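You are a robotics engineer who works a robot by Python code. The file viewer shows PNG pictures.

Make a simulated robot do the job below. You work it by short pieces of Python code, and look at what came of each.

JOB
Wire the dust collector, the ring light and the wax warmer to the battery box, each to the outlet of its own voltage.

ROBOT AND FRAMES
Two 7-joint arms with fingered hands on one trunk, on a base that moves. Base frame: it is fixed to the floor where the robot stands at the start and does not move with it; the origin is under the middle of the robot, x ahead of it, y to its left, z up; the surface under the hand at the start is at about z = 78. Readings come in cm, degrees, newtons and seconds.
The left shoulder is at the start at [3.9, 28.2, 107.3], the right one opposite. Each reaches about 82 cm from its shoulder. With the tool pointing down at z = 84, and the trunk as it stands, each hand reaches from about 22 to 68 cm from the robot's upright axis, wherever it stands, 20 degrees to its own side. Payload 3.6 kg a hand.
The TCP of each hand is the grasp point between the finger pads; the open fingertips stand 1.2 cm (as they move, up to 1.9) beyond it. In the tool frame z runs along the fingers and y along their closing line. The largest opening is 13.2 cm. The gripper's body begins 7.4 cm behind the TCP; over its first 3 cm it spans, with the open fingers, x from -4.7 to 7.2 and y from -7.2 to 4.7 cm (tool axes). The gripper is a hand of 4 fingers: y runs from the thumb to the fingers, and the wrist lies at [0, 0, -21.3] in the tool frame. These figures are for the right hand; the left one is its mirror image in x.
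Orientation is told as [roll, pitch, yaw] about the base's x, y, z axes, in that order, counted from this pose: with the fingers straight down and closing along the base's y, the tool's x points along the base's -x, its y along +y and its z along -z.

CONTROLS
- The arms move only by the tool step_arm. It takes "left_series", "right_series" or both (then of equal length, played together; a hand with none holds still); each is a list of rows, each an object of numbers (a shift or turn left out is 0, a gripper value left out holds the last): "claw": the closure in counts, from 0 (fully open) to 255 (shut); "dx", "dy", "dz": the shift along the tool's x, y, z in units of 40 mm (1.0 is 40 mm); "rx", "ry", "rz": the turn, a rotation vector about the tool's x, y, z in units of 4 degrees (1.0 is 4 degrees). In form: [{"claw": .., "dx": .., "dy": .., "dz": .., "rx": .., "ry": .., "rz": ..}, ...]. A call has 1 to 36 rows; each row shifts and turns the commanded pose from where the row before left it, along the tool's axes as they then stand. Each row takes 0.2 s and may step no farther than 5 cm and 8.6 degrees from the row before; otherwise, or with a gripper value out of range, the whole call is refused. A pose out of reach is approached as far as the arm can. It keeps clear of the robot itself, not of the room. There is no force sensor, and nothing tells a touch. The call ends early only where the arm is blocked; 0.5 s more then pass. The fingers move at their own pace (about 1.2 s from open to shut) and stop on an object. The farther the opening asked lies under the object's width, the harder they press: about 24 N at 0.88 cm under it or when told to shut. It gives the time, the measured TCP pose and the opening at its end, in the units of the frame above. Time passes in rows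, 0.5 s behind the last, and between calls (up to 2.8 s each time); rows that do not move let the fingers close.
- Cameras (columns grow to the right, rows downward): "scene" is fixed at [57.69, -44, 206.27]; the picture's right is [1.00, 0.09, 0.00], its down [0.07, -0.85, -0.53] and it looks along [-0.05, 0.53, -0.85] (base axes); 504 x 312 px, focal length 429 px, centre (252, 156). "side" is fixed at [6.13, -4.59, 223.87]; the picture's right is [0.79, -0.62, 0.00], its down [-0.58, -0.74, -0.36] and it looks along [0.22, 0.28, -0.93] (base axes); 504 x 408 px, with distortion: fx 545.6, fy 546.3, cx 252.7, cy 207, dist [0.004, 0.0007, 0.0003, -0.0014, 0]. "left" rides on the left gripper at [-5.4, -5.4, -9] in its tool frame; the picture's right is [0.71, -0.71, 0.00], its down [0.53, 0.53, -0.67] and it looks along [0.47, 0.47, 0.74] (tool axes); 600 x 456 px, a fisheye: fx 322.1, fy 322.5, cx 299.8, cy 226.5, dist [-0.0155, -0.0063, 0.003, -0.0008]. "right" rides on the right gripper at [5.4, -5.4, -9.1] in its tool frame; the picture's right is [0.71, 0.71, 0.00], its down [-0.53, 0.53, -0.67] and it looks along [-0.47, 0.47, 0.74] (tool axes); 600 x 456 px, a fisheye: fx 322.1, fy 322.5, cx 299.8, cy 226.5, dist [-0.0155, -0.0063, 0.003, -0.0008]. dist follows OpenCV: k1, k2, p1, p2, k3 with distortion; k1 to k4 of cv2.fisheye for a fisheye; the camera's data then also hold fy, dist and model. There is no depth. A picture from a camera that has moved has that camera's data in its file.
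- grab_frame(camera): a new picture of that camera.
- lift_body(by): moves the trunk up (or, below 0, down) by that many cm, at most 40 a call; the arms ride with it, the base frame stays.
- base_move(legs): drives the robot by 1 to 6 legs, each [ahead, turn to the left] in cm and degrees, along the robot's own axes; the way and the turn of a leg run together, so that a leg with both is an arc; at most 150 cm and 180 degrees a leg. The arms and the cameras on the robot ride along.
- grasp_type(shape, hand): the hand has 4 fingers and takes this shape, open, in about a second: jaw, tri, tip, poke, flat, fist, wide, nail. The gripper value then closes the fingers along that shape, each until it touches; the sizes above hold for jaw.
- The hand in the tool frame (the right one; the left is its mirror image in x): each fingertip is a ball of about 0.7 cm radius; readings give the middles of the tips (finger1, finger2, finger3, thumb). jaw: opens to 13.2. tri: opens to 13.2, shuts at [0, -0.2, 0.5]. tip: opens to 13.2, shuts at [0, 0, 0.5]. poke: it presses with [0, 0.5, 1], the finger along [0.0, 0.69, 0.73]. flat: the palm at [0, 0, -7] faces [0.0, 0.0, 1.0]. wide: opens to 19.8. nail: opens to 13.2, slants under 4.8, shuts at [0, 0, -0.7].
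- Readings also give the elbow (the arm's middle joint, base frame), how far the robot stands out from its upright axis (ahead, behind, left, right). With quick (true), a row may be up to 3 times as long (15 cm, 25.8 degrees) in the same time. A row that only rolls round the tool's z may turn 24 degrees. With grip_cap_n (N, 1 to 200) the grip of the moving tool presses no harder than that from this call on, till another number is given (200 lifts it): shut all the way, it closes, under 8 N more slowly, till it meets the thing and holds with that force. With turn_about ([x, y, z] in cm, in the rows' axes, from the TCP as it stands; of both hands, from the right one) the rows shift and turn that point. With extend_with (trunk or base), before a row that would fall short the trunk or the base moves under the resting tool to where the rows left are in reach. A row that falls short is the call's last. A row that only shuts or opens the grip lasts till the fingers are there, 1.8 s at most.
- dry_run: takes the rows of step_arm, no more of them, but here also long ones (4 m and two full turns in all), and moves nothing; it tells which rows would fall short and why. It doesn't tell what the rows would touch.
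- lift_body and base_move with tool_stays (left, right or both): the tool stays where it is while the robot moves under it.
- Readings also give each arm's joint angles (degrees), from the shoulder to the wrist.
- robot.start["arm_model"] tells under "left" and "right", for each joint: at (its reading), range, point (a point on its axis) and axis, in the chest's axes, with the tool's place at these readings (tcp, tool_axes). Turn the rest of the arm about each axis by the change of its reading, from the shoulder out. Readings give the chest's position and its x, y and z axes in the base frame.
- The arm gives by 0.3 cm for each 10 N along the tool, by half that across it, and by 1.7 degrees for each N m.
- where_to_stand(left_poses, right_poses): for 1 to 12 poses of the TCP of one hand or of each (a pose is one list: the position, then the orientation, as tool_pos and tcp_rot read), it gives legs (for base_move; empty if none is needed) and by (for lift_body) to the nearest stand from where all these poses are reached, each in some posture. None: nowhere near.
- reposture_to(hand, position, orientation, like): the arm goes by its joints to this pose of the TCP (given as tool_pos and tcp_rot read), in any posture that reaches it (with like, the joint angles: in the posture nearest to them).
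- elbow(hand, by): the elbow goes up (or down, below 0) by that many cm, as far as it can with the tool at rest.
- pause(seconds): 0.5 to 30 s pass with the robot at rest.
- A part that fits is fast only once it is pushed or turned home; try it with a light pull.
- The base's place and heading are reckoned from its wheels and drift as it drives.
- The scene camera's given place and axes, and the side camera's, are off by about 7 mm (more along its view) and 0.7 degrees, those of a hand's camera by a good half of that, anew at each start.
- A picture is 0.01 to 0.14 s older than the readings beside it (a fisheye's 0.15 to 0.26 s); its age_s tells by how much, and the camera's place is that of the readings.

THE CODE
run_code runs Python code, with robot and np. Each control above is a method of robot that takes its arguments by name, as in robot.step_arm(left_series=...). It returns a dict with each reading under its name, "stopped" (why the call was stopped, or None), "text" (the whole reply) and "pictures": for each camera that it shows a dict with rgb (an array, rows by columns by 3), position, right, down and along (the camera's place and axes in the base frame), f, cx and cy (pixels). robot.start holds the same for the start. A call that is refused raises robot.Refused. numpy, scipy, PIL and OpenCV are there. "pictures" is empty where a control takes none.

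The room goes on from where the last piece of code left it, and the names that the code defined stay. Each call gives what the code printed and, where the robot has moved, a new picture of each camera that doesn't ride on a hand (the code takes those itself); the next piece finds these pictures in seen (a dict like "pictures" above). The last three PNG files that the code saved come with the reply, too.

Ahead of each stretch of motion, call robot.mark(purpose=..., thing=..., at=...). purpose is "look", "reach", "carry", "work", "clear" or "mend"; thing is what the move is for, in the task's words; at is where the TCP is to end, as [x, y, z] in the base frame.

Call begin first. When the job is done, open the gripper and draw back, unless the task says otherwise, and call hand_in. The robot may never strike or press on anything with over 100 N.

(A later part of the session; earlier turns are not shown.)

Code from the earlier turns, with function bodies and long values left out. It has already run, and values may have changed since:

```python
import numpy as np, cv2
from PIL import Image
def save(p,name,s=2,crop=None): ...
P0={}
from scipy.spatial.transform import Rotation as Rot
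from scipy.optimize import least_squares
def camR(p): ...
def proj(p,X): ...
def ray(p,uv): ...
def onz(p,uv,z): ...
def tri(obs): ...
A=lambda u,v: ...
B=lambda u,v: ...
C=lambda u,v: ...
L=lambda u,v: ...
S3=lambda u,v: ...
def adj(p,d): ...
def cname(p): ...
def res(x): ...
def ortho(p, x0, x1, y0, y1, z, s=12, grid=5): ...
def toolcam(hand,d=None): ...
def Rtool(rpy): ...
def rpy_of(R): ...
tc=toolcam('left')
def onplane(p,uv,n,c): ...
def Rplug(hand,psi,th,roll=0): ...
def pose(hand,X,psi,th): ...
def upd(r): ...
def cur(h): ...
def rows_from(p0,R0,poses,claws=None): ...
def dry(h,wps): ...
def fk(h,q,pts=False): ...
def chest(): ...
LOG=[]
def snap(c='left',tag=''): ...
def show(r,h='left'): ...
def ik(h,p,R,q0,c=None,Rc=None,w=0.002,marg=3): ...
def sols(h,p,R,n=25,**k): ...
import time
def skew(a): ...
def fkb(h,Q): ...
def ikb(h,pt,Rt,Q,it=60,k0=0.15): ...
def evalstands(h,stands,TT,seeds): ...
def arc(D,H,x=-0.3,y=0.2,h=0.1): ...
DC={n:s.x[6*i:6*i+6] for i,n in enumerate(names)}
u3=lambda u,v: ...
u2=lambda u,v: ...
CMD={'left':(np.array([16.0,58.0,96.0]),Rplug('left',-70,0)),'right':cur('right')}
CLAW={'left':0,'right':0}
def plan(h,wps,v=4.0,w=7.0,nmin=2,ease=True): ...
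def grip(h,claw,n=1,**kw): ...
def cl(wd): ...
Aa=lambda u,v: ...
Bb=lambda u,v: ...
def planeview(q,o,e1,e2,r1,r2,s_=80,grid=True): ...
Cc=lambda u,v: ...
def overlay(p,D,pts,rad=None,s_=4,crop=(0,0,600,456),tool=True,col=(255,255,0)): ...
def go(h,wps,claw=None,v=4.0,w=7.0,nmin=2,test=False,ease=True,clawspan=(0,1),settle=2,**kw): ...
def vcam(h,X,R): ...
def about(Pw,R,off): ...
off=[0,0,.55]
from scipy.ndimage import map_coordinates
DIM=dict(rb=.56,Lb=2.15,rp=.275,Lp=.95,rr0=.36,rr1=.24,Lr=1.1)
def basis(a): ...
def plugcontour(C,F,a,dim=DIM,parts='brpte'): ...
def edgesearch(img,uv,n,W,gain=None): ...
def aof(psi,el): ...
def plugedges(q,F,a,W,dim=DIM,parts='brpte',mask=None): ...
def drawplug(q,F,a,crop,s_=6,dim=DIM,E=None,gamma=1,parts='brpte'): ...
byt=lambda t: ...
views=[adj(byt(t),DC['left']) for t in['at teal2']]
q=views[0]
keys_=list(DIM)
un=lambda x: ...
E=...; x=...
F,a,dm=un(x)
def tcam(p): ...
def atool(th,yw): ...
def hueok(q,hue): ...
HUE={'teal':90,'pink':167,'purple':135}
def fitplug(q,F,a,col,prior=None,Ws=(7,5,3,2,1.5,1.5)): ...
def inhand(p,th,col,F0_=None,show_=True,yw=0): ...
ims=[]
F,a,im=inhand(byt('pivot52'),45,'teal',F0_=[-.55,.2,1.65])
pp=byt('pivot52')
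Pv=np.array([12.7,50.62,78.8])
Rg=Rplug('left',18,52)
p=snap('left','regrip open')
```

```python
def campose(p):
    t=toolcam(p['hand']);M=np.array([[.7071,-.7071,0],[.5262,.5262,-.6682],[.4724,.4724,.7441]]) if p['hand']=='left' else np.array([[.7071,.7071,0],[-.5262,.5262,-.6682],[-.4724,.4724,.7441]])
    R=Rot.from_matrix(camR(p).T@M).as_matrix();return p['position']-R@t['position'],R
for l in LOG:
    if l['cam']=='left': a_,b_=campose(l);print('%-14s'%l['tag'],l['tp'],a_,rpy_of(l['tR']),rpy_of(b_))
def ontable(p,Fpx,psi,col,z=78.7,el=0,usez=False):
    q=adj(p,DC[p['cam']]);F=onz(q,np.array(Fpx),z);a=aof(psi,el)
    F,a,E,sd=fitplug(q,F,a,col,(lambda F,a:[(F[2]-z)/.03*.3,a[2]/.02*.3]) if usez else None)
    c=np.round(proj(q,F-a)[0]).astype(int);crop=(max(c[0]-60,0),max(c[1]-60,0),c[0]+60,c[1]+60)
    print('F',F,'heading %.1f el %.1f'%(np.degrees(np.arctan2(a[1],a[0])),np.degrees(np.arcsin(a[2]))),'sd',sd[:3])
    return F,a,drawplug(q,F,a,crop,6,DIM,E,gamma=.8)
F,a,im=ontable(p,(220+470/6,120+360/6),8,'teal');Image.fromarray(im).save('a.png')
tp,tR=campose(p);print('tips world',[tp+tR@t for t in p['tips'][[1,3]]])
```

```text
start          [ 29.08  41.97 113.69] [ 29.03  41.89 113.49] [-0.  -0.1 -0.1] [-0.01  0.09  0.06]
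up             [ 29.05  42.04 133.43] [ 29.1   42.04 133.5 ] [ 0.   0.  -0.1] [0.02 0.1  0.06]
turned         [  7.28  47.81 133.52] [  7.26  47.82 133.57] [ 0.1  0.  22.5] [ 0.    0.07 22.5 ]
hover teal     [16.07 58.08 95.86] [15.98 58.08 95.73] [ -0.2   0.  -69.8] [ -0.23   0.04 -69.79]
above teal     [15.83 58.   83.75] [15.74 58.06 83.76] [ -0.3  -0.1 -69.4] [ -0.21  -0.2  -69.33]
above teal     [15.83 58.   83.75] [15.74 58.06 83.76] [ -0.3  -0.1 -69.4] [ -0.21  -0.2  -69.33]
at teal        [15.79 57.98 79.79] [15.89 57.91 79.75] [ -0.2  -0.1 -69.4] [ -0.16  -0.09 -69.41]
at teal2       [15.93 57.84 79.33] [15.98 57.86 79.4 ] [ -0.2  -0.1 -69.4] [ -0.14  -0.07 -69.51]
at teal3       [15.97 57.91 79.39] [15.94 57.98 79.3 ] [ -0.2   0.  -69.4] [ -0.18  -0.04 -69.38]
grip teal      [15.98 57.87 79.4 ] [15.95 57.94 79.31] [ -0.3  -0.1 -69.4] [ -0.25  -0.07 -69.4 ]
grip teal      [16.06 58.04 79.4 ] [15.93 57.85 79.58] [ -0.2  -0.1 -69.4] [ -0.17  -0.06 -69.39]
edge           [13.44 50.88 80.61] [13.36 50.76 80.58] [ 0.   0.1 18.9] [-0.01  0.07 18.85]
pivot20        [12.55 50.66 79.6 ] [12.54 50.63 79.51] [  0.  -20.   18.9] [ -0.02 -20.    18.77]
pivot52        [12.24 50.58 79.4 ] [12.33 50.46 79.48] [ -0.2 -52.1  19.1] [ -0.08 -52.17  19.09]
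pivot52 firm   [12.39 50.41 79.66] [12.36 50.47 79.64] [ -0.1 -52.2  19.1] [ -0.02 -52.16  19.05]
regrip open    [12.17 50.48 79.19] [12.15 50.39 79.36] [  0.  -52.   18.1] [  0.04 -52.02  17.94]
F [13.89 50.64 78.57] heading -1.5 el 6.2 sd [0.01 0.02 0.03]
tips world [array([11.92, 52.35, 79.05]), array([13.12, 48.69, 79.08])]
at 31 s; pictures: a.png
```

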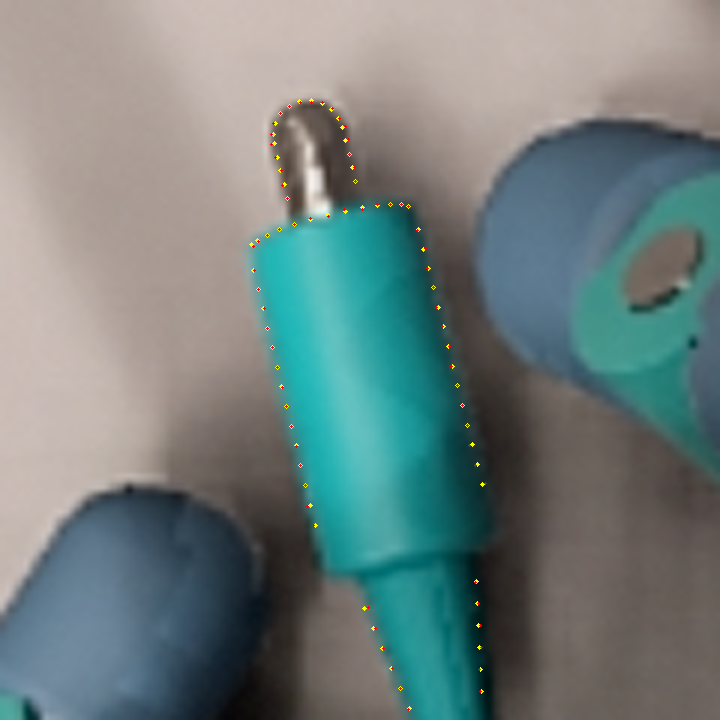

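```python
def toolpose(p):
    a_,b_=campose(p);return (a_+p['tp'])/2,Rot.from_matrix(np.array([b_,p['tR']])).mean().as_matrix()
Pv=np.array([12.8,50.72,78.5]);Rg=Rplug('left',2,52)
go('left',[(about(Pv+[0,0,.25],Rg,off),Rg),(about(Pv,Rg,off),Rg)],v=.2,w=6,nmin=1)
p=snap('left','regrip low');print(toolpose(p)[0],CMD['left'][0])
F,a,im=inhand(p,48,'teal',F0_=[-.6,0,1.7]);Image.fromarray(im).save('a.png')
```

```text
stopped: None | t 32.9 left [12.38, 50.84, 79.04] [0.4, -52.1, 1.7] w 2.62 q [-15.6, 59.7, -30.0, 96.9, 32.9, -2.2, 104.3] elbow [-26.73, 47.28, 110.9] chest [-3.28, -2.04, 127.18]
["left joints allow a turn about the tool's z of: [360.0, -170.0]"]
  lag [0.01 0.14 0.2 ] [ 0.25 -0.09  0.02] tips [[-9.65, -0.02, -0.97], [0.0, 1.94, 0.5], [9.68, -0.08, -0.96], [-0.03, -1.92, 0.49]]
[12.3  50.78 79.09] [12.37 50.7  78.84]
regrip low F [-0.55 -0.06  1.59] pitch 46.8 yaw -2.6 front ahead of pinch 1.17 offset [ 0.27 -0.02  0.25] depth out 0.36 sd [0.01 0.02 0.03] [0.11 0.57]
at 33 s; pictures: scene, side, a.png
```

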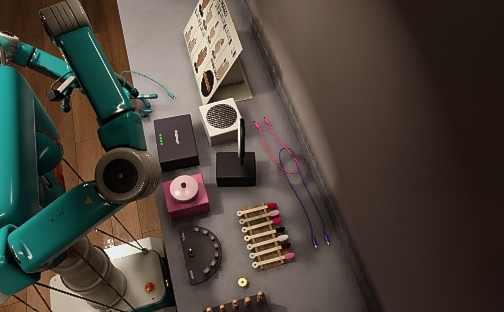

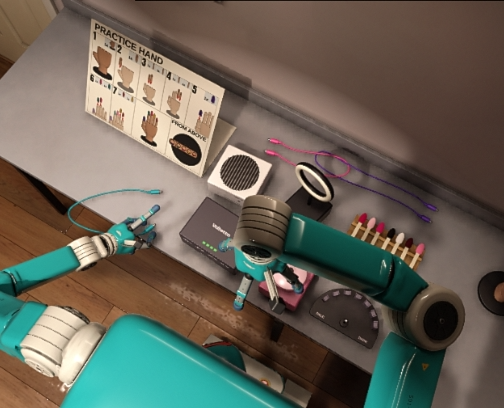

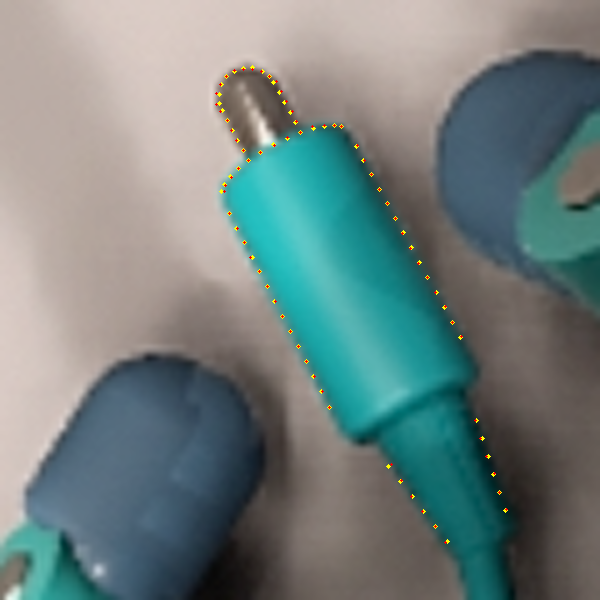

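```python
Pv=np.array([12.8,50.70,78.74])
go('left',[(about(Pv,Rg,off),Rg)],v=.5,nmin=1,settle=0)
grip('left',255,n=2,grip_cap_n=7)
p=snap('left','regrip closed');print(toolpose(p)[0],CMD['left'][0])
F,a,im=inhand(p,47,'teal',F0_=[-.6,0,1.55]);Image.fromarray(im).save('a.png')
```

```text
stopped: None | t 33.8 left [12.39, 50.85, 79.08] [0.2, -52.0, 2.0] w 2.71 q [-15.6, 59.8, -30.0, 97.1, 33.1, -2.4, 104.4] elbow [-26.63, 47.0, 110.99] chest [-3.28, -2.02, 127.18]
["left joints allow a turn about the tool's z of: [360.0, -170.0]"]
  lag [0.02 0.17 0.  ] [0.12 0.   0.16] tips [[-9.65, -0.02, -0.97], [0.0, 1.94, 0.5], [9.68, -0.08, -0.96], [0.1, -2.14, 0.47]]
stopped: None | t 35.1 left [12.4, 50.85, 79.07] [0.2, -52.0, 2.0] w 0.9 q [-15.6, 59.8, -30.0, 97.1, 33.0, -2.4, 104.4] elbow [-26.35, 47.22, 110.97] chest [-3.27, -2.01, 127.18]
["left joints allow a turn about the tool's z of: [360.0, -170.0]"]
[[-9.09, 0.0, -0.58], [-0.03, 0.95, 0.5], [9.34, -0.04, -0.56], [-0.02, -1.16, 0.45]]
[12.38 50.78 79.09] [12.37 50.68 79.08]
regrip closed F [-0.34  0.13  1.88] pitch 48.9 yaw -3.7 front ahead of pinch 1.25 offset [0.5  0.32 0.47] depth out 0.69 sd [0.02 0.02 0.05] [0.11 0.66]
at 35 s; pictures: scene, side, a.png
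```

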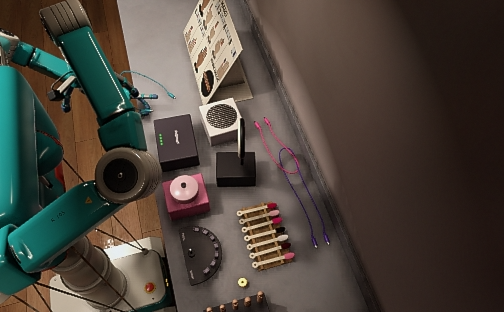

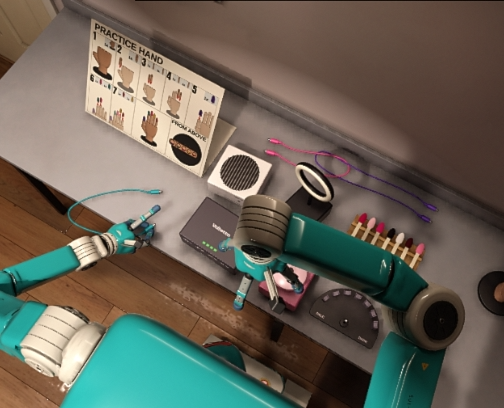

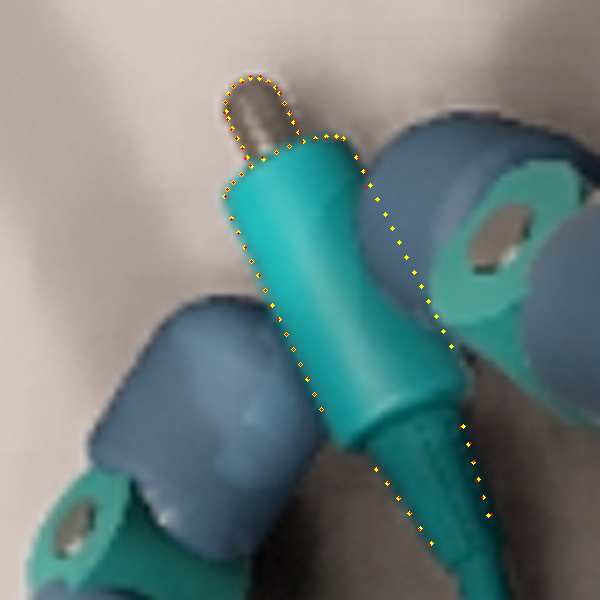

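```python
def hubcircle(fi,c,w,r,n=24):
    # fi 0: finger1(-x), 1: finger2(+y), 3: thumb(-y); c=(radial,z)
    t=np.linspace(0,2*np.pi,n,endpoint=False);rad=c[0]+r*np.cos(t);z=c[1]+r*np.sin(t);o=np.full(n,-w)
    return {0:np.stack([-rad,o,z],1),1:np.stack([o,rad,z],1),3:np.stack([o,-rad,z],1)}[fi]
def findhub(p,fi,uv0,r):
    q=tcam(p);X=onplane(q,np.array(uv0,float),[0,1,0] if fi==0 else [1,0,0],-.7);c=({0:-X[0],1:X[1],3:-X[1]}[fi],X[2])
    el=proj(q,hubcircle(fi,c,.7,r));c0=proj(q,X)[0];d=el-c0;t=np.roll(el,-1,0)-np.roll(el,1,0);t/=np.linalg.norm(t,axis=1)[:,None];n=np.stack([-t[:,1],t[:,0]],1)
    img=p['rgb'].astype(float);img=np.stack([(img[...,1]-img[...,0])/(img.sum(2)+40)*400]*3,-1) if not(fi==3 and r>.3) else np.sqrt(np.minimum(img,110))*16
    x=np.array([0,0,1.])
    for W in(3,2,1.5):
        uv=c0+x[:2]+d*x[2];o,g=edgesearch(img,uv,n,W);e=uv+o[:,None]*n
        x=least_squares(lambda x:((c0+x[:2]+d*x[2]-e)*n).sum(1),x,loss='soft_l1',f_scale=.3).x
    return c0+x[:2],x[2]*r,c0+x[:2]+d*x[2]
H0={'start':{0:[(218,196),(238,357)],3:[(918,222),(932,360)]},
 'hover teal':{0:[(188,189),(227,356)],3:[(916,222),(932,360)]},
 'edge':{0:[(271,206),(297,359)],3:[(662,403),(775,419)],1:[(495,515),(440,641)]},
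 'pivot20':{0:[(218,194),(240,356)],3:[(664,397),(775,418)],1:[(493,517),(437,643)]},
 'pivot52':{0:[(231,197),(256,357)],3:[(664,399),(775,418)],1:[(494,516),(437,642)]},
 'at teal2':{0:[(206,192),(243,357)],3:[(725,357),(858,375)],1:[(462,541),(418,655)]},
 'regrip open':{0:[(190,190),(228,356)],3:[(707,370),(830,388)],1:[(473,533),(425,650)]}}
HB=[];tiles=[]
for t,d in H0.items():
    pp=byt(t);row=[]
    for fi in(0,3,1):
        if fi not in d: row+=[np.zeros((180,180,3),np.uint8)]*2;continue
        o=[]
        for uv,r in zip(d[fi],(.25,.4)):
            c,rr,el=findhub(pp,fi,u2(*uv),r);o.append(c)
            x0,y0=np.round(c).astype(int)-22;im=cv2.resize((255*(pp['rgb'][y0:y0+45,x0:x0+45]/255)**.7).astype(np.uint8),None,fx=4,fy=4,interpolation=cv2.INTER_CUBIC)
            for e in el: cv2.circle(im,tuple(int(round(v)) for v in (e+.5-[x0,y0])*4),1,(255,0,0),-1)
            cv2.putText(im,'%.2f'%rr,(2,14),0,.5,(255,255,0),1);row.append(im)
        HB.append((t,fi,o,pp['tips'][fi]))
    tiles.append(np.hstack(row))
Image.fromarray(np.vstack(tiles)).save('a.png')
```

```text
at 35 s; pictures: a.png
```

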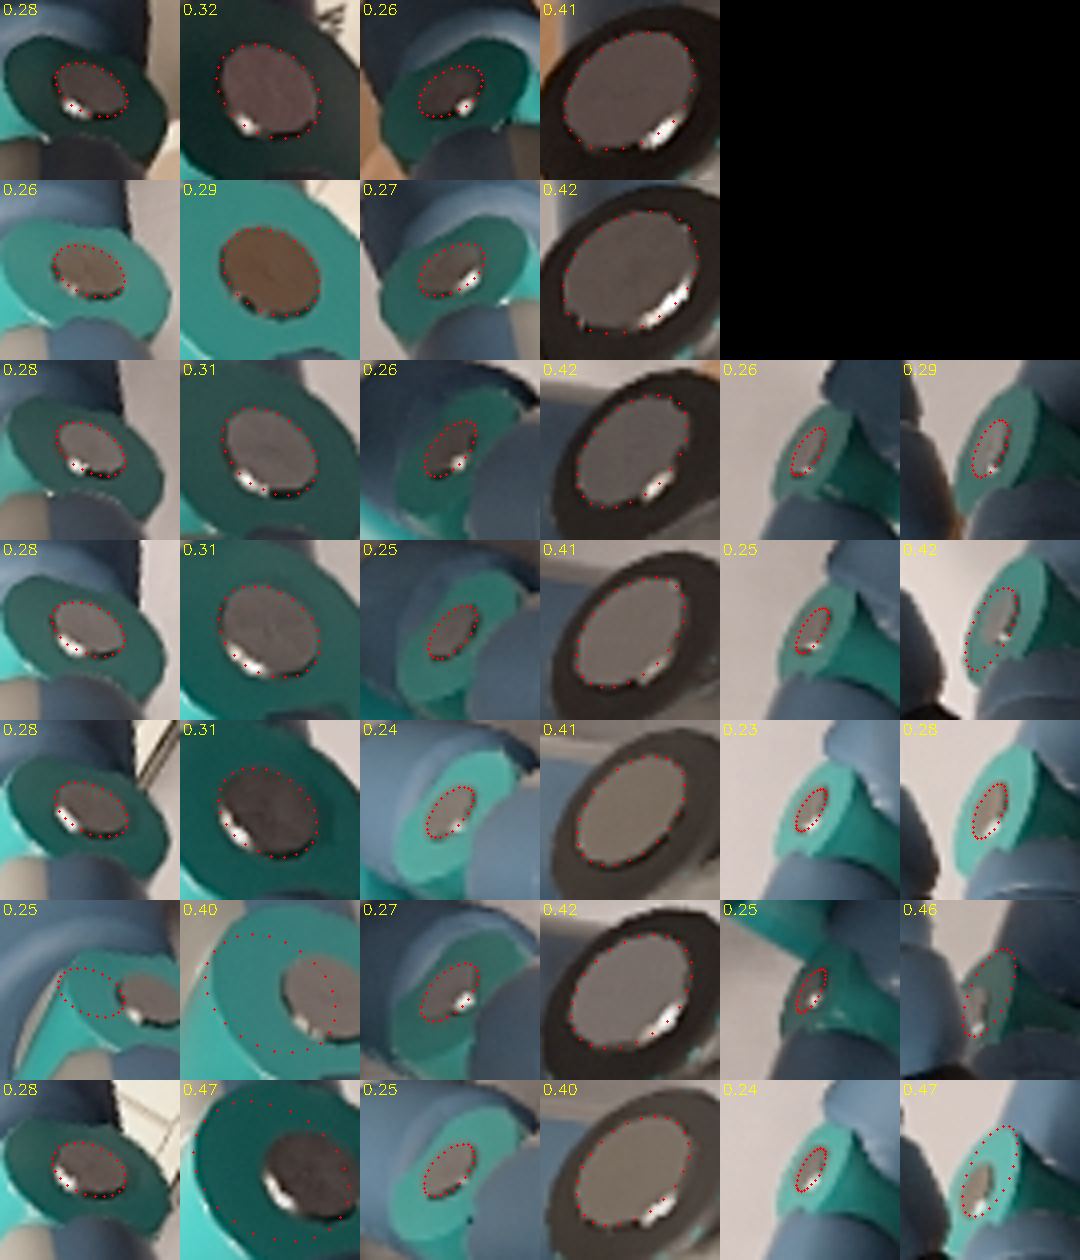

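```python
pj=dict(P0['left']);pj.update(hand='left',tips=np.array(robot.start['left_fingertips']),tag='jaw0',cam='x');LOG.append(pj)
H0['jaw0']={0:[(306,220),(292,359)]}
H0['at teal2']={0:[(237,198),(270,356)],3:[(725,357),(858,375)],1:[(462,541),(411,660)]}
H0['regrip open'][0]=[(190,190),(236,358)];H0['regrip open'][1]=[(473,533),(418,657)]
HB=[];tiles=[]
for t,d in H0.items():
    pp=byt(t);row=[]
    for fi in(0,3,1):
        if fi not in d: row+=[np.zeros((180,180,3),np.uint8)]*2;continue
        o=[]
        for uv,r in zip(d[fi],(.26,.41 if fi==3 else .295)):
            c,rr,el=findhub(pp,fi,u2(*uv),r);o.append(c)
            x0,y0=np.round(c).astype(int)-22;im=cv2.resize((255*(pp['rgb'][y0:y0+45,x0:x0+45]/255)**.7).astype(np.uint8),None,fx=4,fy=4,interpolation=cv2.INTER_CUBIC)
            for e in el: cv2.circle(im,tuple(int(round(v)) for v in (e+.5-[x0,y0])*4),1,(255,0,0),-1)
            cv2.putText(im,'%.2f'%rr,(2,14),0,.5,(255,255,0),1);row.append(im)
        HB.append((t,fi,o,pp['tips'][fi]))
    tiles.append(np.hstack(row))
Image.fromarray(np.vstack(tiles[-3:])).save('a.png')
def hubres(D,g):
    q=adj(tc,D);w1,w2,w2t,L1,L2,L3,br,bz=g;r=[];out=[]
    for t,fi,o,tip in HB:
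        n=[0,1,0] if fi==0 else [1,0,0];rz=lambda X:np.array([{0:-X[0],1:X[1],3:-X[1]}[fi],X[2]])
        h2=rz(onplane(q,o[0],n,-w1));h1=rz(onplane(q,o[1],n,-(w2t if fi==3 else w2)));tp=rz(tip)
        r+=[(np.linalg.norm(h2-h1)-L2)/.03,(np.linalg.norm(tp-h2)-L3)/.07,(np.linalg.norm(h1-[br,bz])-L1)/.03];out.append((t,fi,h1,h2,tp))
    return np.array(r),out
def f(x): return np.r_[hubres(x[:6],x[6:])[0],x[:3]/.4,x[3:6]/.35,(x[6:9]-.7)/.2,(x[7]-x[8])/.05]
sh=least_squares(f,np.r_[DC['left'],.7,.7,.7,4.2,2.5,2.1,3.5,-7.5],loss='soft_l1');print(sh.x,sh.cost,np.sqrt(np.diag(np.linalg.inv(sh.jac.T@sh.jac))))
print(adj(tc,sh.x[:6])['position'],adj(tc,DC['left'])['position'])
r_,out=hubres(sh.x[:6],sh.x[6:])
for o,rr in zip(out,r_.reshape(-1,3)): print(o,rr)
```

```text
[-0.16 -0.24 -0.64 -0.13  0.09 -0.06  0.71  0.75  0.79  4.13  2.82  1.76  3.49 -7.18] 17.900008067862643 [0.07 0.17 0.17 0.3  0.29 0.18 0.07 0.09 0.08 0.35 0.03 0.16 0.14 0.36]
[-5.95 -5.71 -9.36] [-5.72 -5.67 -9.61]
('start', 0, array([ 6.38, -4.23]), array([ 8.02, -1.92]), array([7.37, 0.52])) [ 0.43 10.92  0.06]
('start', 3, array([ 5.83, -3.79]), array([ 6.91, -1.18]), array([7.35, 0.52])) [ 0.18 -0.06 -0.35]
('hover teal', 0, array([ 6.48, -4.33]), array([ 8.38, -2.24]), array([ 9.59, -1.08])) [ 0.1  -1.1  -0.08]
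('hover teal', 3, array([ 5.85, -3.8 ]), array([ 6.88, -1.18]), array([7.35, 0.52])) [-0.06  0.11 -0.45]
('edge', 0, array([ 5.8 , -3.74]), array([ 7.39, -1.41]), array([8.46, 0.01])) [-0.04  0.32  0.42]
('edge', 3, array([ 3.74, -3.06]), array([ 1.89, -0.94]), array([0.88, 0.5 ])) [-0.02 -0.05 -0.28]
('edge', 1, array([ 3.91, -3.06]), array([ 2.59, -0.56]), array([1.23, 0.54])) [ 0.28 -0.17  0.34]
('pivot20', 0, array([ 6.36, -4.21]), array([ 8.04, -1.93]), array([ 9.1 , -0.53])) [ 0.34 -0.01  0.03]
('pivot20', 3, array([ 3.76, -3.05]), array([ 1.96, -0.88]), array([1.01, 0.51])) [-0.08 -1.06  0.19]
('pivot20', 1, array([ 3.96, -3.06]), array([ 2.65, -0.55]), array([1.27, 0.51])) [ 0.27 -0.16  0.32]
('pivot52', 0, array([ 6.21, -4.08]), array([ 7.9 , -1.81]), array([ 9.  , -0.41])) [ 0.26  0.3  -0.05]
('pivot52', 3, array([ 3.73, -3.05]), array([ 1.93, -0.91]), array([0.87, 0.57])) [-0.77  0.88  0.19]
('pivot52', 1, array([ 3.91, -3.09]), array([ 2.61, -0.58]), array([1.19, 0.52])) [ 0.2   0.53 -0.66]
('at teal2', 0, array([ 6.05, -3.93]), array([ 7.83, -1.74]), array([ 9.24, -0.65])) [0.17 0.3  0.25]
('at teal2', 3, array([ 4.85, -3.29]), array([ 3.23, -0.97]), array([2.49, 0.42])) [ 0.35 -2.61 -0.32]
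('at teal2', 1, array([ 4.71, -3.23]), array([ 3.72, -0.63]), array([2.39, 0.54])) [-1.03  0.16 -0.1 ]
('regrip open', 0, array([ 6.33, -4.19]), array([ 8.27, -2.14]), array([ 9.65, -0.97])) [ 0.18  0.7  -0.22]
('regrip open', 3, array([ 4.56, -3.17]), array([ 2.86, -0.95]), array([1.92, 0.49])) [-0.49 -0.58  0.44]
('regrip open', 1, array([ 4.42, -3.17]), array([ 3.29, -0.59]), array([1.94, 0.5 ])) [-0.26 -0.27 -0.4 ]
('jaw0', 0, array([ 5.84, -3.76]), array([ 6.85, -1.14]), array([7.37, 0.52])) [-0.47 -0.25  0.7 ]
at 35 s; pictures: a.png
```

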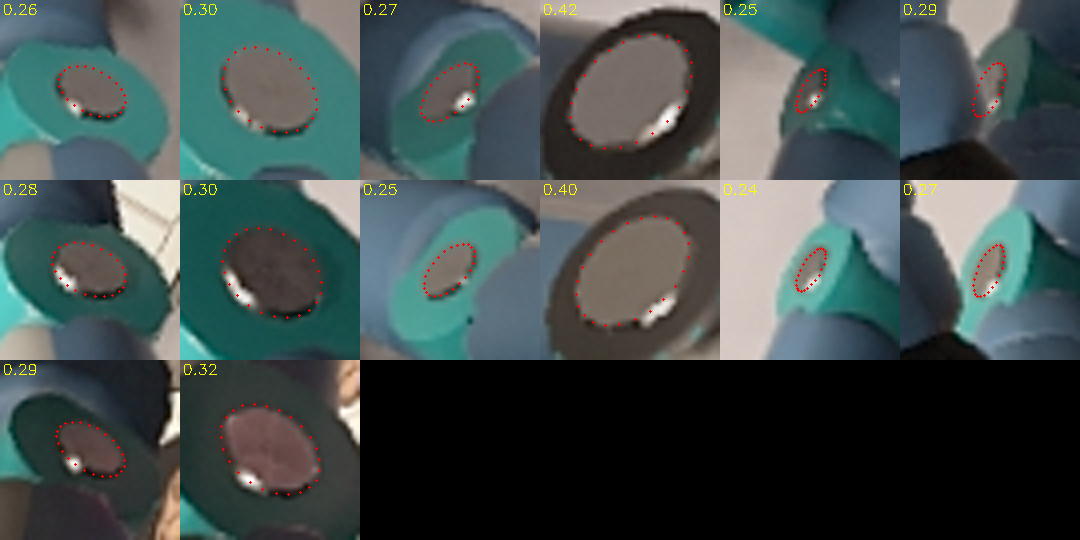

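```python
DC['left']=sh.x[:6].copy()
robot.mark(purpose="carry",thing="teal lead's first plug to the battery box",at=[15,30,84])
wp=[([12.4,50.4,81.5],Rplug('left',3,52)),([12.2,44,84.5],Rplug('left',9,51)),([15.2,30,84],Rplug('left',18,49))]
go('left',wp,v=2.2,test=True)
go('left',wp,v=2.2)
p=snap('left','bat view');save(p,'left.png',2)
```

```text
14 every row is in reach
left fingertips at the last pose, as now bent (base frame): [[20.5, 31.8, 91.2], [15.2, 31.1, 83.7], [9.0, 28.0, 77.4], [15.9, 29.1, 83.7]]
stopped: None | t 38.9 left [15.09, 29.93, 83.82] [-0.1, -49.0, 18.2] w 0.0 q [-34.6, 10.0, -23.3, 125.6, -14.1, -42.1, 106.1] elbow [-28.87, 21.2, 100.6] chest [-3.28, -2.02, 127.19]
["left joints allow a turn about the tool's z of: [360.0, -40.0]"]
  lag [-0.11 -0.07 -0.18] [-0.06 -0.02  0.12] tips [[-7.65, -0.05, 0.37], [-0.06, 0.51, 0.58], [7.64, -0.06, 0.45], [0.06, -0.26, 0.5]]
at 39 s; pictures: scene, side, left.png
```

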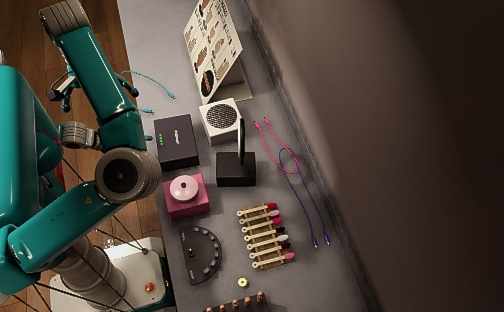

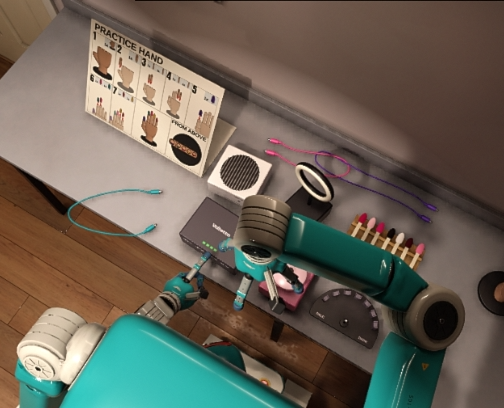

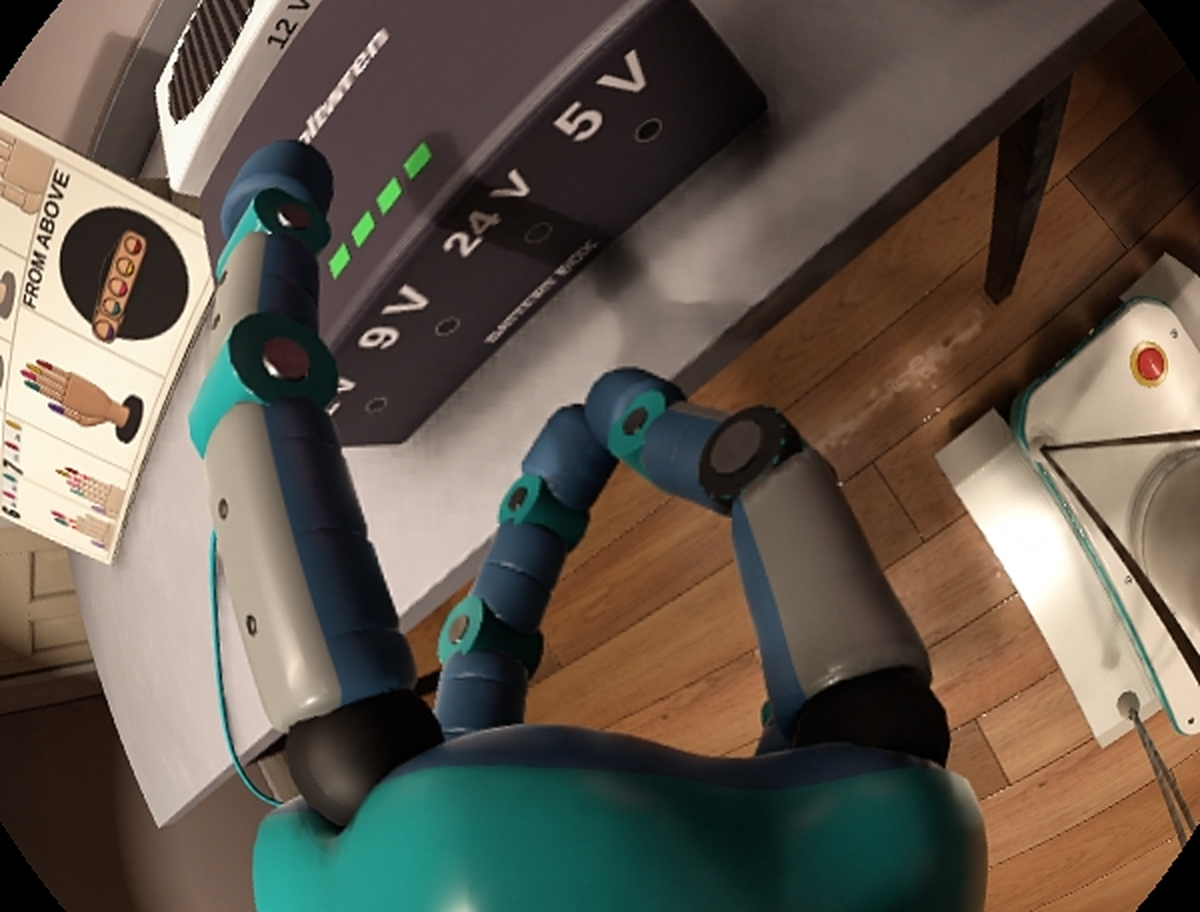

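```python
VW=[l for l in LOG if l.get('cam')=='left' and l['base'][2]>10]
seenp=set();V=[]
for l in VW:
    k=tuple(np.round(l['position'],2))
    if k not in seenp: seenp.add(k);V.append(l)
print([l['tag'] for l in V])
def viewcam(l,D,dp=np.zeros(6)):
    tp,tR=l['pose'] if 'pose' in l else l.setdefault('pose',toolpose(l))
    tR=Rot.from_rotvec(np.radians(dp[3:])).as_matrix()@tR;tp=tp+dp[:3]
    t=adj(TC[l['hand']],D);q=dict(t);q['position']=tp+tR@t['position'];q['right'],q['down'],q['along']=camR(t)@tR.T;q['rgb']=l['rgb'];return q
TC={}
for h in('left','right'):
    t=toolcam(h);s_=1 if h=='left' else -1
    M=np.array([[.7071,-.7071*s_,0],[.5262*s_,.5262,-.6682],[.4724*s_,.4724,.7441]]);M=Rot.from_matrix(M).as_matrix();t['right'],t['down'],t['along']=M;TC[h]=t
print(Rot.from_matrix(camR(TC['left'])@camR(tc).T).as_rotvec(degrees=True))
tiles=[cv2.resize(l['rgb'],(400,304),interpolation=cv2.INTER_AREA) for l in V]
for t,l in zip(tiles,V): cv2.putText(t,l['tag'],(5,20),0,.6,(255,255,0),2)
while len(tiles)%4: tiles.append(np.zeros_like(tiles[0]))
Image.fromarray(np.vstack([np.hstack(tiles[i:i+4]) for i in range(0,len(tiles),4)])).save('a.png')
```

```text
['turned', 'hover teal', 'above teal', 'at teal', 'at teal2', 'at teal3', 'grip teal', 'grip teal', 'edge', 'pivot20', 'pivot52', 'pivot52 firm', 'regrip open', 'regrip low', 'regrip closed', 'bat view']
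[-0.08  0.11 -0.03]
at 39 s; pictures: a.png
```

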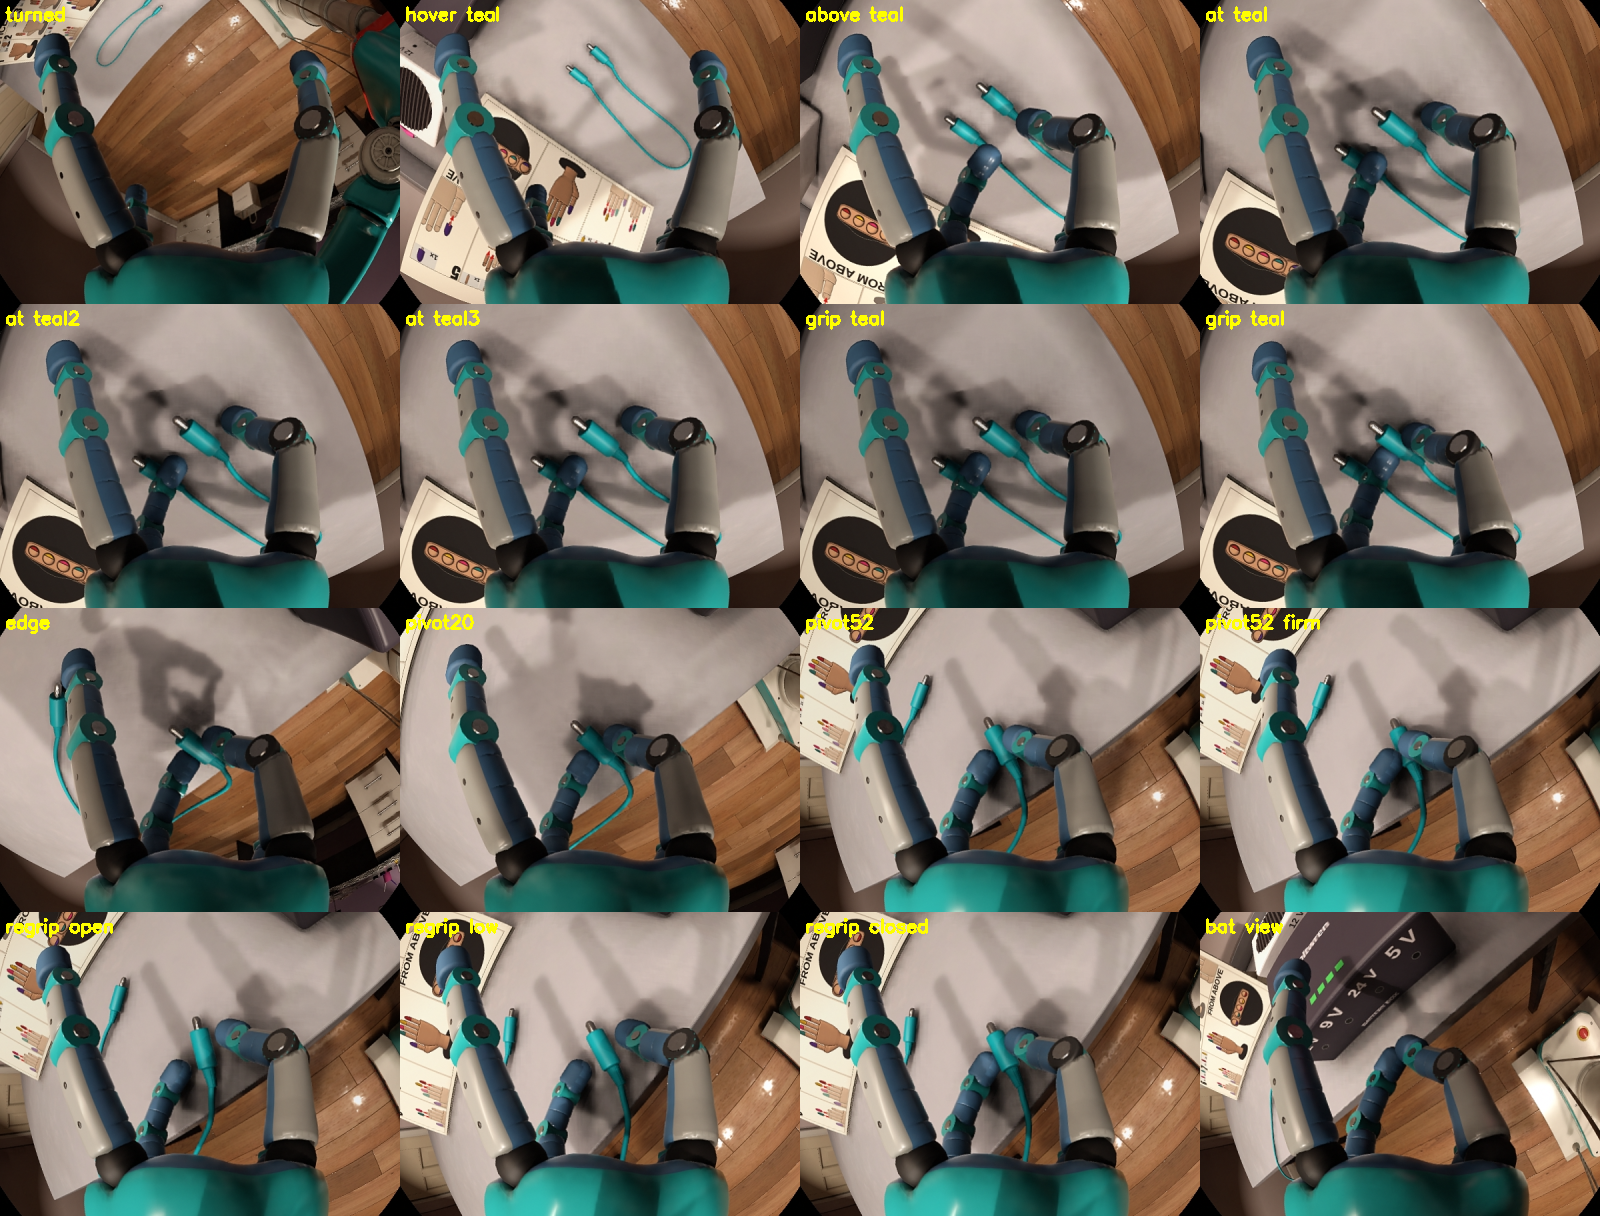

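```python
gray=lambda l:l.setdefault('g',cv2.cvtColor(l['rgb'],cv2.COLOR_RGB2GRAY).astype(np.float32))
def rect(l,q,o,e1,e2,r1,r2,s_):
    a=np.arange(r1[0],r1[1],1/s_);b=np.arange(r2[0],r2[1],1/s_);AA,BB=np.meshgrid(a,b)
    X=o+AA.reshape(-1,1)*e1+BB.reshape(-1,1)*e2;uv=proj(q,X).reshape(*AA.shape,2).astype(np.float32)
    im=cv2.remap(np.log(gray(l)+15),uv[...,0],uv[...,1],cv2.INTER_LINEAR)
    ok=(uv[...,0]>3)&(uv[...,0]<596)&(uv[...,1]>3)&(uv[...,1]<452)&(np.hypot(uv[...,0]-300,uv[...,1]-227)<335)
    ok&=cv2.remap(handmask(l),uv[...,0],uv[...,1],cv2.INTER_NEAREST)==0
    return im,ok
def handmask(l):
    if 'hm' in l: return l['hm']
    q=adj(TC[l['hand']],DC[l['hand']]);m=np.zeros((456,600),np.uint8);m[360:,125:497]=1
    for t in l['tips']:
        d=np.array([t[0],t[1],0]);r=np.linalg.norm(d);d/=r;k=3.5+np.clip(.25*r+.3,0,3)
        pts_=[d*3.5+[0,0,-7.4],d*k+[0,0,-3.1-.12*r*(r>5)],t]
        for A_,B_ in zip(pts_[:-1],pts_[1:]):
            for s_ in np.linspace(0,1,8):
                X=A_+(B_-A_)*s_;uv=proj(q,X)[0];cv2.circle(m,tuple(int(v) for v in uv),int(322*1.25/np.linalg.norm(X-q['position'])),1,-1)
    l['hm']=m;return m
def planetracks(V,D,o,e1,e2,r1,r2,s_,half,srch,maxn=60,thr=.8):
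    Rr=[rect(l,viewcam(l,D),o,e1,e2,r1,r2,s_) for l in V];tr=[]
    OKs=[cv2.erode(ok.astype(np.uint8),np.ones((2*half+5,2*half+5),np.uint8),borderValue=0) for _,ok in Rr]
    used=np.zeros(Rr[0][0].shape,np.uint8)
    order=np.argsort([-k.sum() for k in OKs])
    for ri in order[:6]:
        im=cv2.GaussianBlur(Rr[ri][0],(0,0),1.2);m=OKs[ri]*(1-used);m[:half+srch+1]=0;m[-half-srch-1:]=0;m[:,:half+srch+1]=0;m[:,-half-srch-1:]=0
        c=cv2.goodFeaturesToTrack(im,maxn,.03,half,mask=m,blockSize=half)
        if c is None: continue
        for x,y in c[:,0].astype(int):
            T_=im[y-half:y+half+1,x-half:x+half+1];obs=[]
            for vi,l in enumerate(V):
                if not OKs[vi][y,x]: continue
                S=cv2.GaussianBlur(Rr[vi][0][y-half-srch:y+half+srch+1,x-half-srch:x+half+srch+1],(0,0),1.2)
                M=cv2.matchTemplate(S,T_,cv2.TM_CCOEFF_NORMED);j,i=np.unravel_index(M.argmax(),M.shape)
                if M[j,i]<thr or min(i,j)==0 or max(i,j)==2*srch: continue
                dx=.5*(M[j,i-1]-M[j,i+1])/(M[j,i-1]-2*M[j,i]+M[j,i+1]);dy=.5*(M[j-1,i]-M[j+1,i])/(M[j-1,i]-2*M[j,i]+M[j+1,i])
                X=o+(r1[0]+(x+i-srch+dx)/s_)*e1+(r2[0]+(y+j-srch+dy)/s_)*e2;obs.append((vi,proj(viewcam(l,D),X)[0]))
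            if len(obs)>=3: tr.append((o+(r1[0]+x/s_)*e1+(r2[0]+y/s_)*e2,obs));cv2.circle(used,(int(x),int(y)),half,1,-1)
    return tr
D=DC['left'];vt={l['tag']:i for i,l in enumerate(V)}
BRc,_=tri([(viewcam(V[vt['hover teal']],D),u2(258,279)),(viewcam(V[vt['above teal']],D),u2(135,435)),(adj(byt('start'),D),u2(432,178))]);BLc,e_=tri([(viewcam(V[vt['hover teal']],D),u2(762,621)),(viewcam(V[vt['pivot52']],D),u2(120,497)),(viewcam(V[vt['bat view']],D),u2(108,561))]);print(BRc,_,BLc,e_)
e1=BLc-BRc;e1/=np.linalg.norm(e1);e2=np.array([48.06,59.77,104.2])-BRc;e2-=e1*(e2@e1);e2/=np.linalg.norm(e2)
trS=planetracks(V,D,BRc,e1,e2,(-2,32),(-2,24),10,10,9,25)
trF=planetracks(V,D,np.zeros(3),np.array([1.,0,0]),np.array([0,1.,0]),(-90,50),(10,150),2.5,12,6,20,.8)
print(len(trS),len(trF),np.bincount([v for t in trS for v,_ in t[1]],minlength=len(V)),np.bincount([v for t in trF for v,_ in t[1]],minlength=len(V)))
```

```text
[34.07 54.52 77.57] [[-0.5, 1.1], [-0.2, -2.2], [-0.2, 0.5]] [18.8  92.31 78.91] [[-1.1, 0.8], [-1.1, -1.3], [1.3, 1.8]]
code41:24: RuntimeWarning: overflow encountered in scalar negative
  order=np.argsort([-k.sum() for k in OKs])
31 23 [15 19  1  3  3  3  3  3  0  0 18 22  9 16 19 30] [19 18 19 19 19 19 19 19  0  3  3  3  2  0  0  0]
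at 39 s; pictures: none, as the robot has not moved
```

```python
from scipy.sparse import lil_matrix
# table edge samples
def lineedges(l,q,A_,B_,n=80,W=5,gmin=10):
    X=A_+np.linspace(0,1,n)[:,None]*(B_-A_);uv=proj(q,X);t=proj(q,X+(B_-A_)*.001)-uv;t/=np.linalg.norm(t,axis=1)[:,None];nn=np.stack([-t[:,1],t[:,0]],1)
    ok=(uv[:,0]>8)&(uv[:,0]<591)&(uv[:,1]>8)&(uv[:,1]<447)&(np.hypot(uv[:,0]-300,uv[:,1]-227)<330)
    uv,nn=uv[ok],nn[ok]
    if not len(uv): return uv
    ok=handmask(l)[uv[:,1].astype(int),uv[:,0].astype(int)]==0;uv,nn=uv[ok],nn[ok]
    if not len(uv): return uv
    o,g=edgesearch(l['rgb'].astype(float),uv,nn,W);return (uv+o[:,None]*nn)[g>gmin]
E0=onz(viewcam(V[vt['hover teal']],D),u2(722,2),78.);E1=onz(viewcam(V[vt['hover teal']],D),u2(1075,550),78.);ed=(E1-E0)/np.linalg.norm(E1-E0)
TE={i:lineedges(l,viewcam(l,D),E0-ed*25,E0+ed*45,70,5,25) for i,l in enumerate(V)}
print({V[i]['tag']:len(v) for i,v in TE.items()})
# plug edges while resting
PE=[]
for grp,tags in enumerate([['hover teal','at teal','at teal2','at teal3'],['regrip open','regrip low']]):
    for t in tags:
        q=viewcam(V[vt[t]],D);Fw=[np.array([16.35,56.65,78.5]),np.array([13.9,50.6,78.5])][grp];a=aof([-69,-1][grp],0)
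        F,a,E,sd=fitplug(q,Fw,a,'teal',lambda F,a:[a[2]/.05*.3]);PE.append((grp,vt[t],E));print(t,F,a)
tracks=trS+trF;nV=len(V);nT=len(tracks)
OV=np.array([v for t in tracks for v,_ in t[1]]);OT=np.array([k for k,t in enumerate(tracks) for _ in t[1]]);OU=np.array([u for t in tracks for _,u in t[1]])
sig=np.array([[.15]*3+[.15]*3 if l['tag'] in('above teal','hover teal','at teal') else [.05]*3+[.05]*3 for l in V])
def unpack(x): return x[:6],x[6:14],x[14:18],x[18:29],x[29:29+6*nV].reshape(nV,6),x[29+6*nV:].reshape(nT,3)
def f(x):
    D,g,te,pl,dp,X=unpack(x);cams=[viewcam(l,D,dp[i]) for i,l in enumerate(V)]
    r=np.zeros((len(OV),2))
    for i in range(nV):
        m=OV==i
        if m.any(): r[m]=proj(cams[i],X[OT[m]])-OU[m]
    out=[r.ravel()/.4]
    A_=np.array([te[0],50,te[2]]);dd=np.array([te[1],1,0.])
    for i in range(nV):
        if len(TE[i]):
            nrm=np.cross(dd,A_-cams[i]['position']);nrm/=np.linalg.norm(nrm);out.append(RAY[i]@camR(cams[i])@nrm*322/.6)
    dm=dict(DIM);sc=pl[10];dm={k:v*sc for k,v in DIM.items()}
    for grp,i,E in PE:
        F=pl[5*grp:5*grp+3];a=aof(*pl[5*grp+3:5*grp+5]);P,_,_=plugcontour(cams[i]['position'],F,a,dm)
        out.append(((proj(cams[i],P)-E[0])*E[1]).sum(1)*E[2]/.5 if len(P)==len(E[0]) else np.zeros(len(E[0])))
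    out.append([(pl[2]-.6*sc-te[2])/.03,pl[4]/1.,(pl[7]-.6*sc-te[2])/.08])
    out+=[hubres(D,g)[0],(g[:3]-.7)/.2,[(g[1]-g[2])/.05],D[:3]/.4,D[3:]/.35,(dp/sig).ravel(),(X[len(trS):,2])/1.0]
    return np.concatenate(out)
tc=TC['left']
def camray(uv): return ray(dict(tc,right=[1,0,0],down=[0,1,0],along=[0,0,1]),uv)
RAY={i:np.array([camray(u) for u in v]) for i,v in TE.items()}
x0=np.r_[D,sh.x[6:],E0[0]+ed[0]/ed[1]*(50-E0[1]),ed[0]/ed[1],78.0,0,16.35,56.65,78.55,-69,0,13.9,50.6,78.55,-1,2,1,np.zeros(6*nV),np.concatenate([t[0] for t in tracks])]
t0=time.time();r0=f(x0);print(len(x0),len(r0),time.time()-t0)
def gn(f,x,iters=8,fs=1.5,eps=1e-4):
    for it in range(iters):
        r=f(x)
        if it%3==0: J=np.stack([(f(x+eps*np.eye(1,len(x),k)[0])-r)/eps for k in range(len(x))],1)
        w=1/(1+(r/fs/2)**2);H=J.T@(J*w[:,None])+1e-4*np.eye(len(x));x=x-np.linalg.solve(H,J.T@(w*r))
    return x,np.sqrt(np.diag(np.linalg.inv(H))),f(x)
x,sd,r=gn(f,x0,9);print(time.time()-t0,np.median(np.abs(r)),np.mean(np.abs(r)>3))
Dn,g,te,pl,dp,X=unpack(x);print('D',Dn,sd[:6],adj(tc,Dn)['position']);print(g,'edge',te,sd[14:18],'plug',pl);print(dp)
```

```text
{'turned': 51, 'hover teal': 16, 'above teal': 45, 'at teal': 46, 'at teal2': 46, 'at teal3': 44, 'grip teal': 44, 'edge': 10, 'pivot20': 17, 'pivot52': 30, 'pivot52 firm': 26, 'regrip open': 30, 'regrip low': 14, 'regrip closed': 10, 'bat view': 27}
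hover teal [16.42 56.36 78.19] [ 0.36 -0.93 -0.08]
at teal [16.34 56.32 78.37] [ 0.37 -0.93 -0.02]
at teal2 [15.93 55.01 66.96] [-0.53 -0.81 -0.25]
at teal3 [16.44 56.4  78.42] [ 0.37 -0.93 -0.03]
regrip open [14.27 50.77 78.54] [ 0.99 -0.03  0.11]
regrip low [14.31 50.76 78.61] [ 1.   -0.01  0.1 ]
287 1783 0.019712209701538086
20.342276096343994 0.23933249637250725 0.02411665731912507
D [-0.18 -0.31 -0.65  0.16  0.02 -0.22] [0.02 0.03 0.06 0.04 0.04 0.06] [-6.   -5.74 -9.33]
[ 0.76  0.82  0.85  4.34  2.82  1.76  3.44 -7.4 ] edge [ 9.66 -0.39 77.82  0.  ] [  0.03   0.     0.05 100.  ] plug [ 16.38  56.41  78.42 -68.9   -1.03  14.31  50.77  78.5   -0.98   5.53   1.  ]
[[ 0.15  0.01  0.   -0.1  -0.11  0.  ]
 [-0.08 -0.02  0.16 -0.02 -0.13 -0.03]
 [-0.02  0.06 -0.09  0.02  0.01 -0.08]
 [ 0.03  0.08  0.08 -0.09  0.07 -0.05]
 [ 0.02  0.08  0.   -0.03  0.02 -0.01]
 [-0.05  0.02 -0.01  0.04 -0.02 -0.05]
 [-0.01  0.01 -0.02  0.1   0.02 -0.06]
 [-0.02 -0.02  0.06  0.01  0.02 -0.05]
 [-0.04 -0.01  0.03  0.03  0.01  0.04]
 [-0.02 -0.06  0.   -0.1  -0.06  0.01]
 [ 0.18 -0.06 -0.02  0.07  0.23  0.06]
 [ 0.08  0.06 -0.07 -0.01  0.03  0.09]
 [ 0.05  0.01 -0.05 -0.08 -0.07  0.  ]
 [-0.04 -0.03 -0.02  0.01 -0.01  0.  ]
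 [-0.07 -0.04  0.03  0.01 -0.02 -0.  ]
 [-0.06  0.03  0.04  0.04 -0.01 -0.  ]]
at 39 s; pictures: none, as the robot has not moved
```

```python
DC['left']=Dn.copy();ZT=77.82;EDGE=(te[0],te[1]);UE=np.array([1,-te[1],0]);UE/=np.linalg.norm(UE);uE=UE@[te[0],50,0];print(UE,uE)
def toolcam(h): return TC[h]
ps=snap('side');pc=snap('scene')
Image.fromarray(np.hstack([ortho(adj(ps,DC['side']),0,30,40,85,78.85,20,5)])).save('a.png')
Image.fromarray(np.hstack([ortho(adj(pc,DC['scene']),0,30,40,85,78.85,20,5)])).save('b.png')
```

```text
[0.93 0.37 0.  ] 27.25811714708321
at 39 s; pictures: a.png, b.png
```

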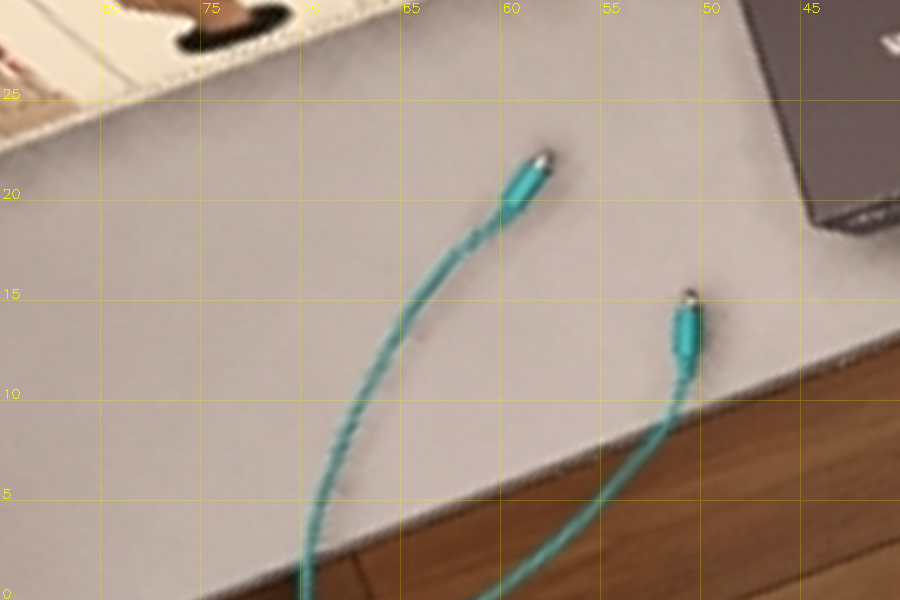

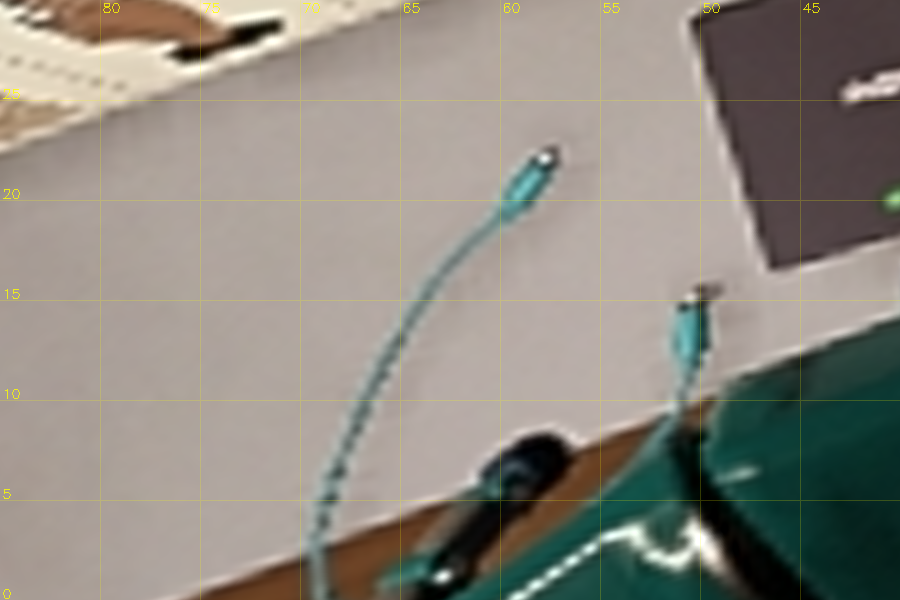

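```python
robot.mark(purpose="mend",thing="teal lead's first plug",at=[12.8,50.8,81.5])
show(robot.grasp_type(shape='nail',hand='left'));CLAW['left']=0
wp=[([12.5,42,85],Rplug('left',10,45)),([12.9,50.8,81.8],Rplug('left',0,42))]
go('left',wp,v=3,claw=cl(2.4),clawspan=(0,.7),settle=4,grip_cap_n=5)
p=snap('left','nail hover');save(p,'left.png',2)
Image.fromarray(planeview(tcam(p),[-.0,0,0],[0,1,0],[0,0,1],(-7,7),(-7,3))).save('a.png')
```

```text
stopped: None | t 39.8 left [15.08, 29.93, 83.81] [-0.1, -49.0, 18.2] w 13.17 q [-34.6, 10.1, -23.3, 125.6, -14.1, -42.1, 106.1] elbow [-28.87, 21.2, 100.6] chest [-3.28, -2.02, 127.19]
stopped: None | t 42.8 left [13.05, 50.96, 81.73] [-0.3, -42.1, 0.1] w 2.46 q [-14.6, 63.0, -24.2, 104.8, 51.1, -21.2, 89.8] elbow [-26.44, 48.75, 112.63] chest [-3.4, -1.99, 127.34]
["left joints allow a turn about the tool's z of: [360.0, -160.0]"]
  lag [ 0.15  0.16 -0.07] [-0.22 -0.1  -0.1 ] tips [[-9.39, -0.03, -0.72], [0.0, 1.8, -0.74], [9.69, -0.05, -1.02], [-0.01, -1.91, -0.73]]
at 43 s; pictures: scene, side, left.png, a.png
```

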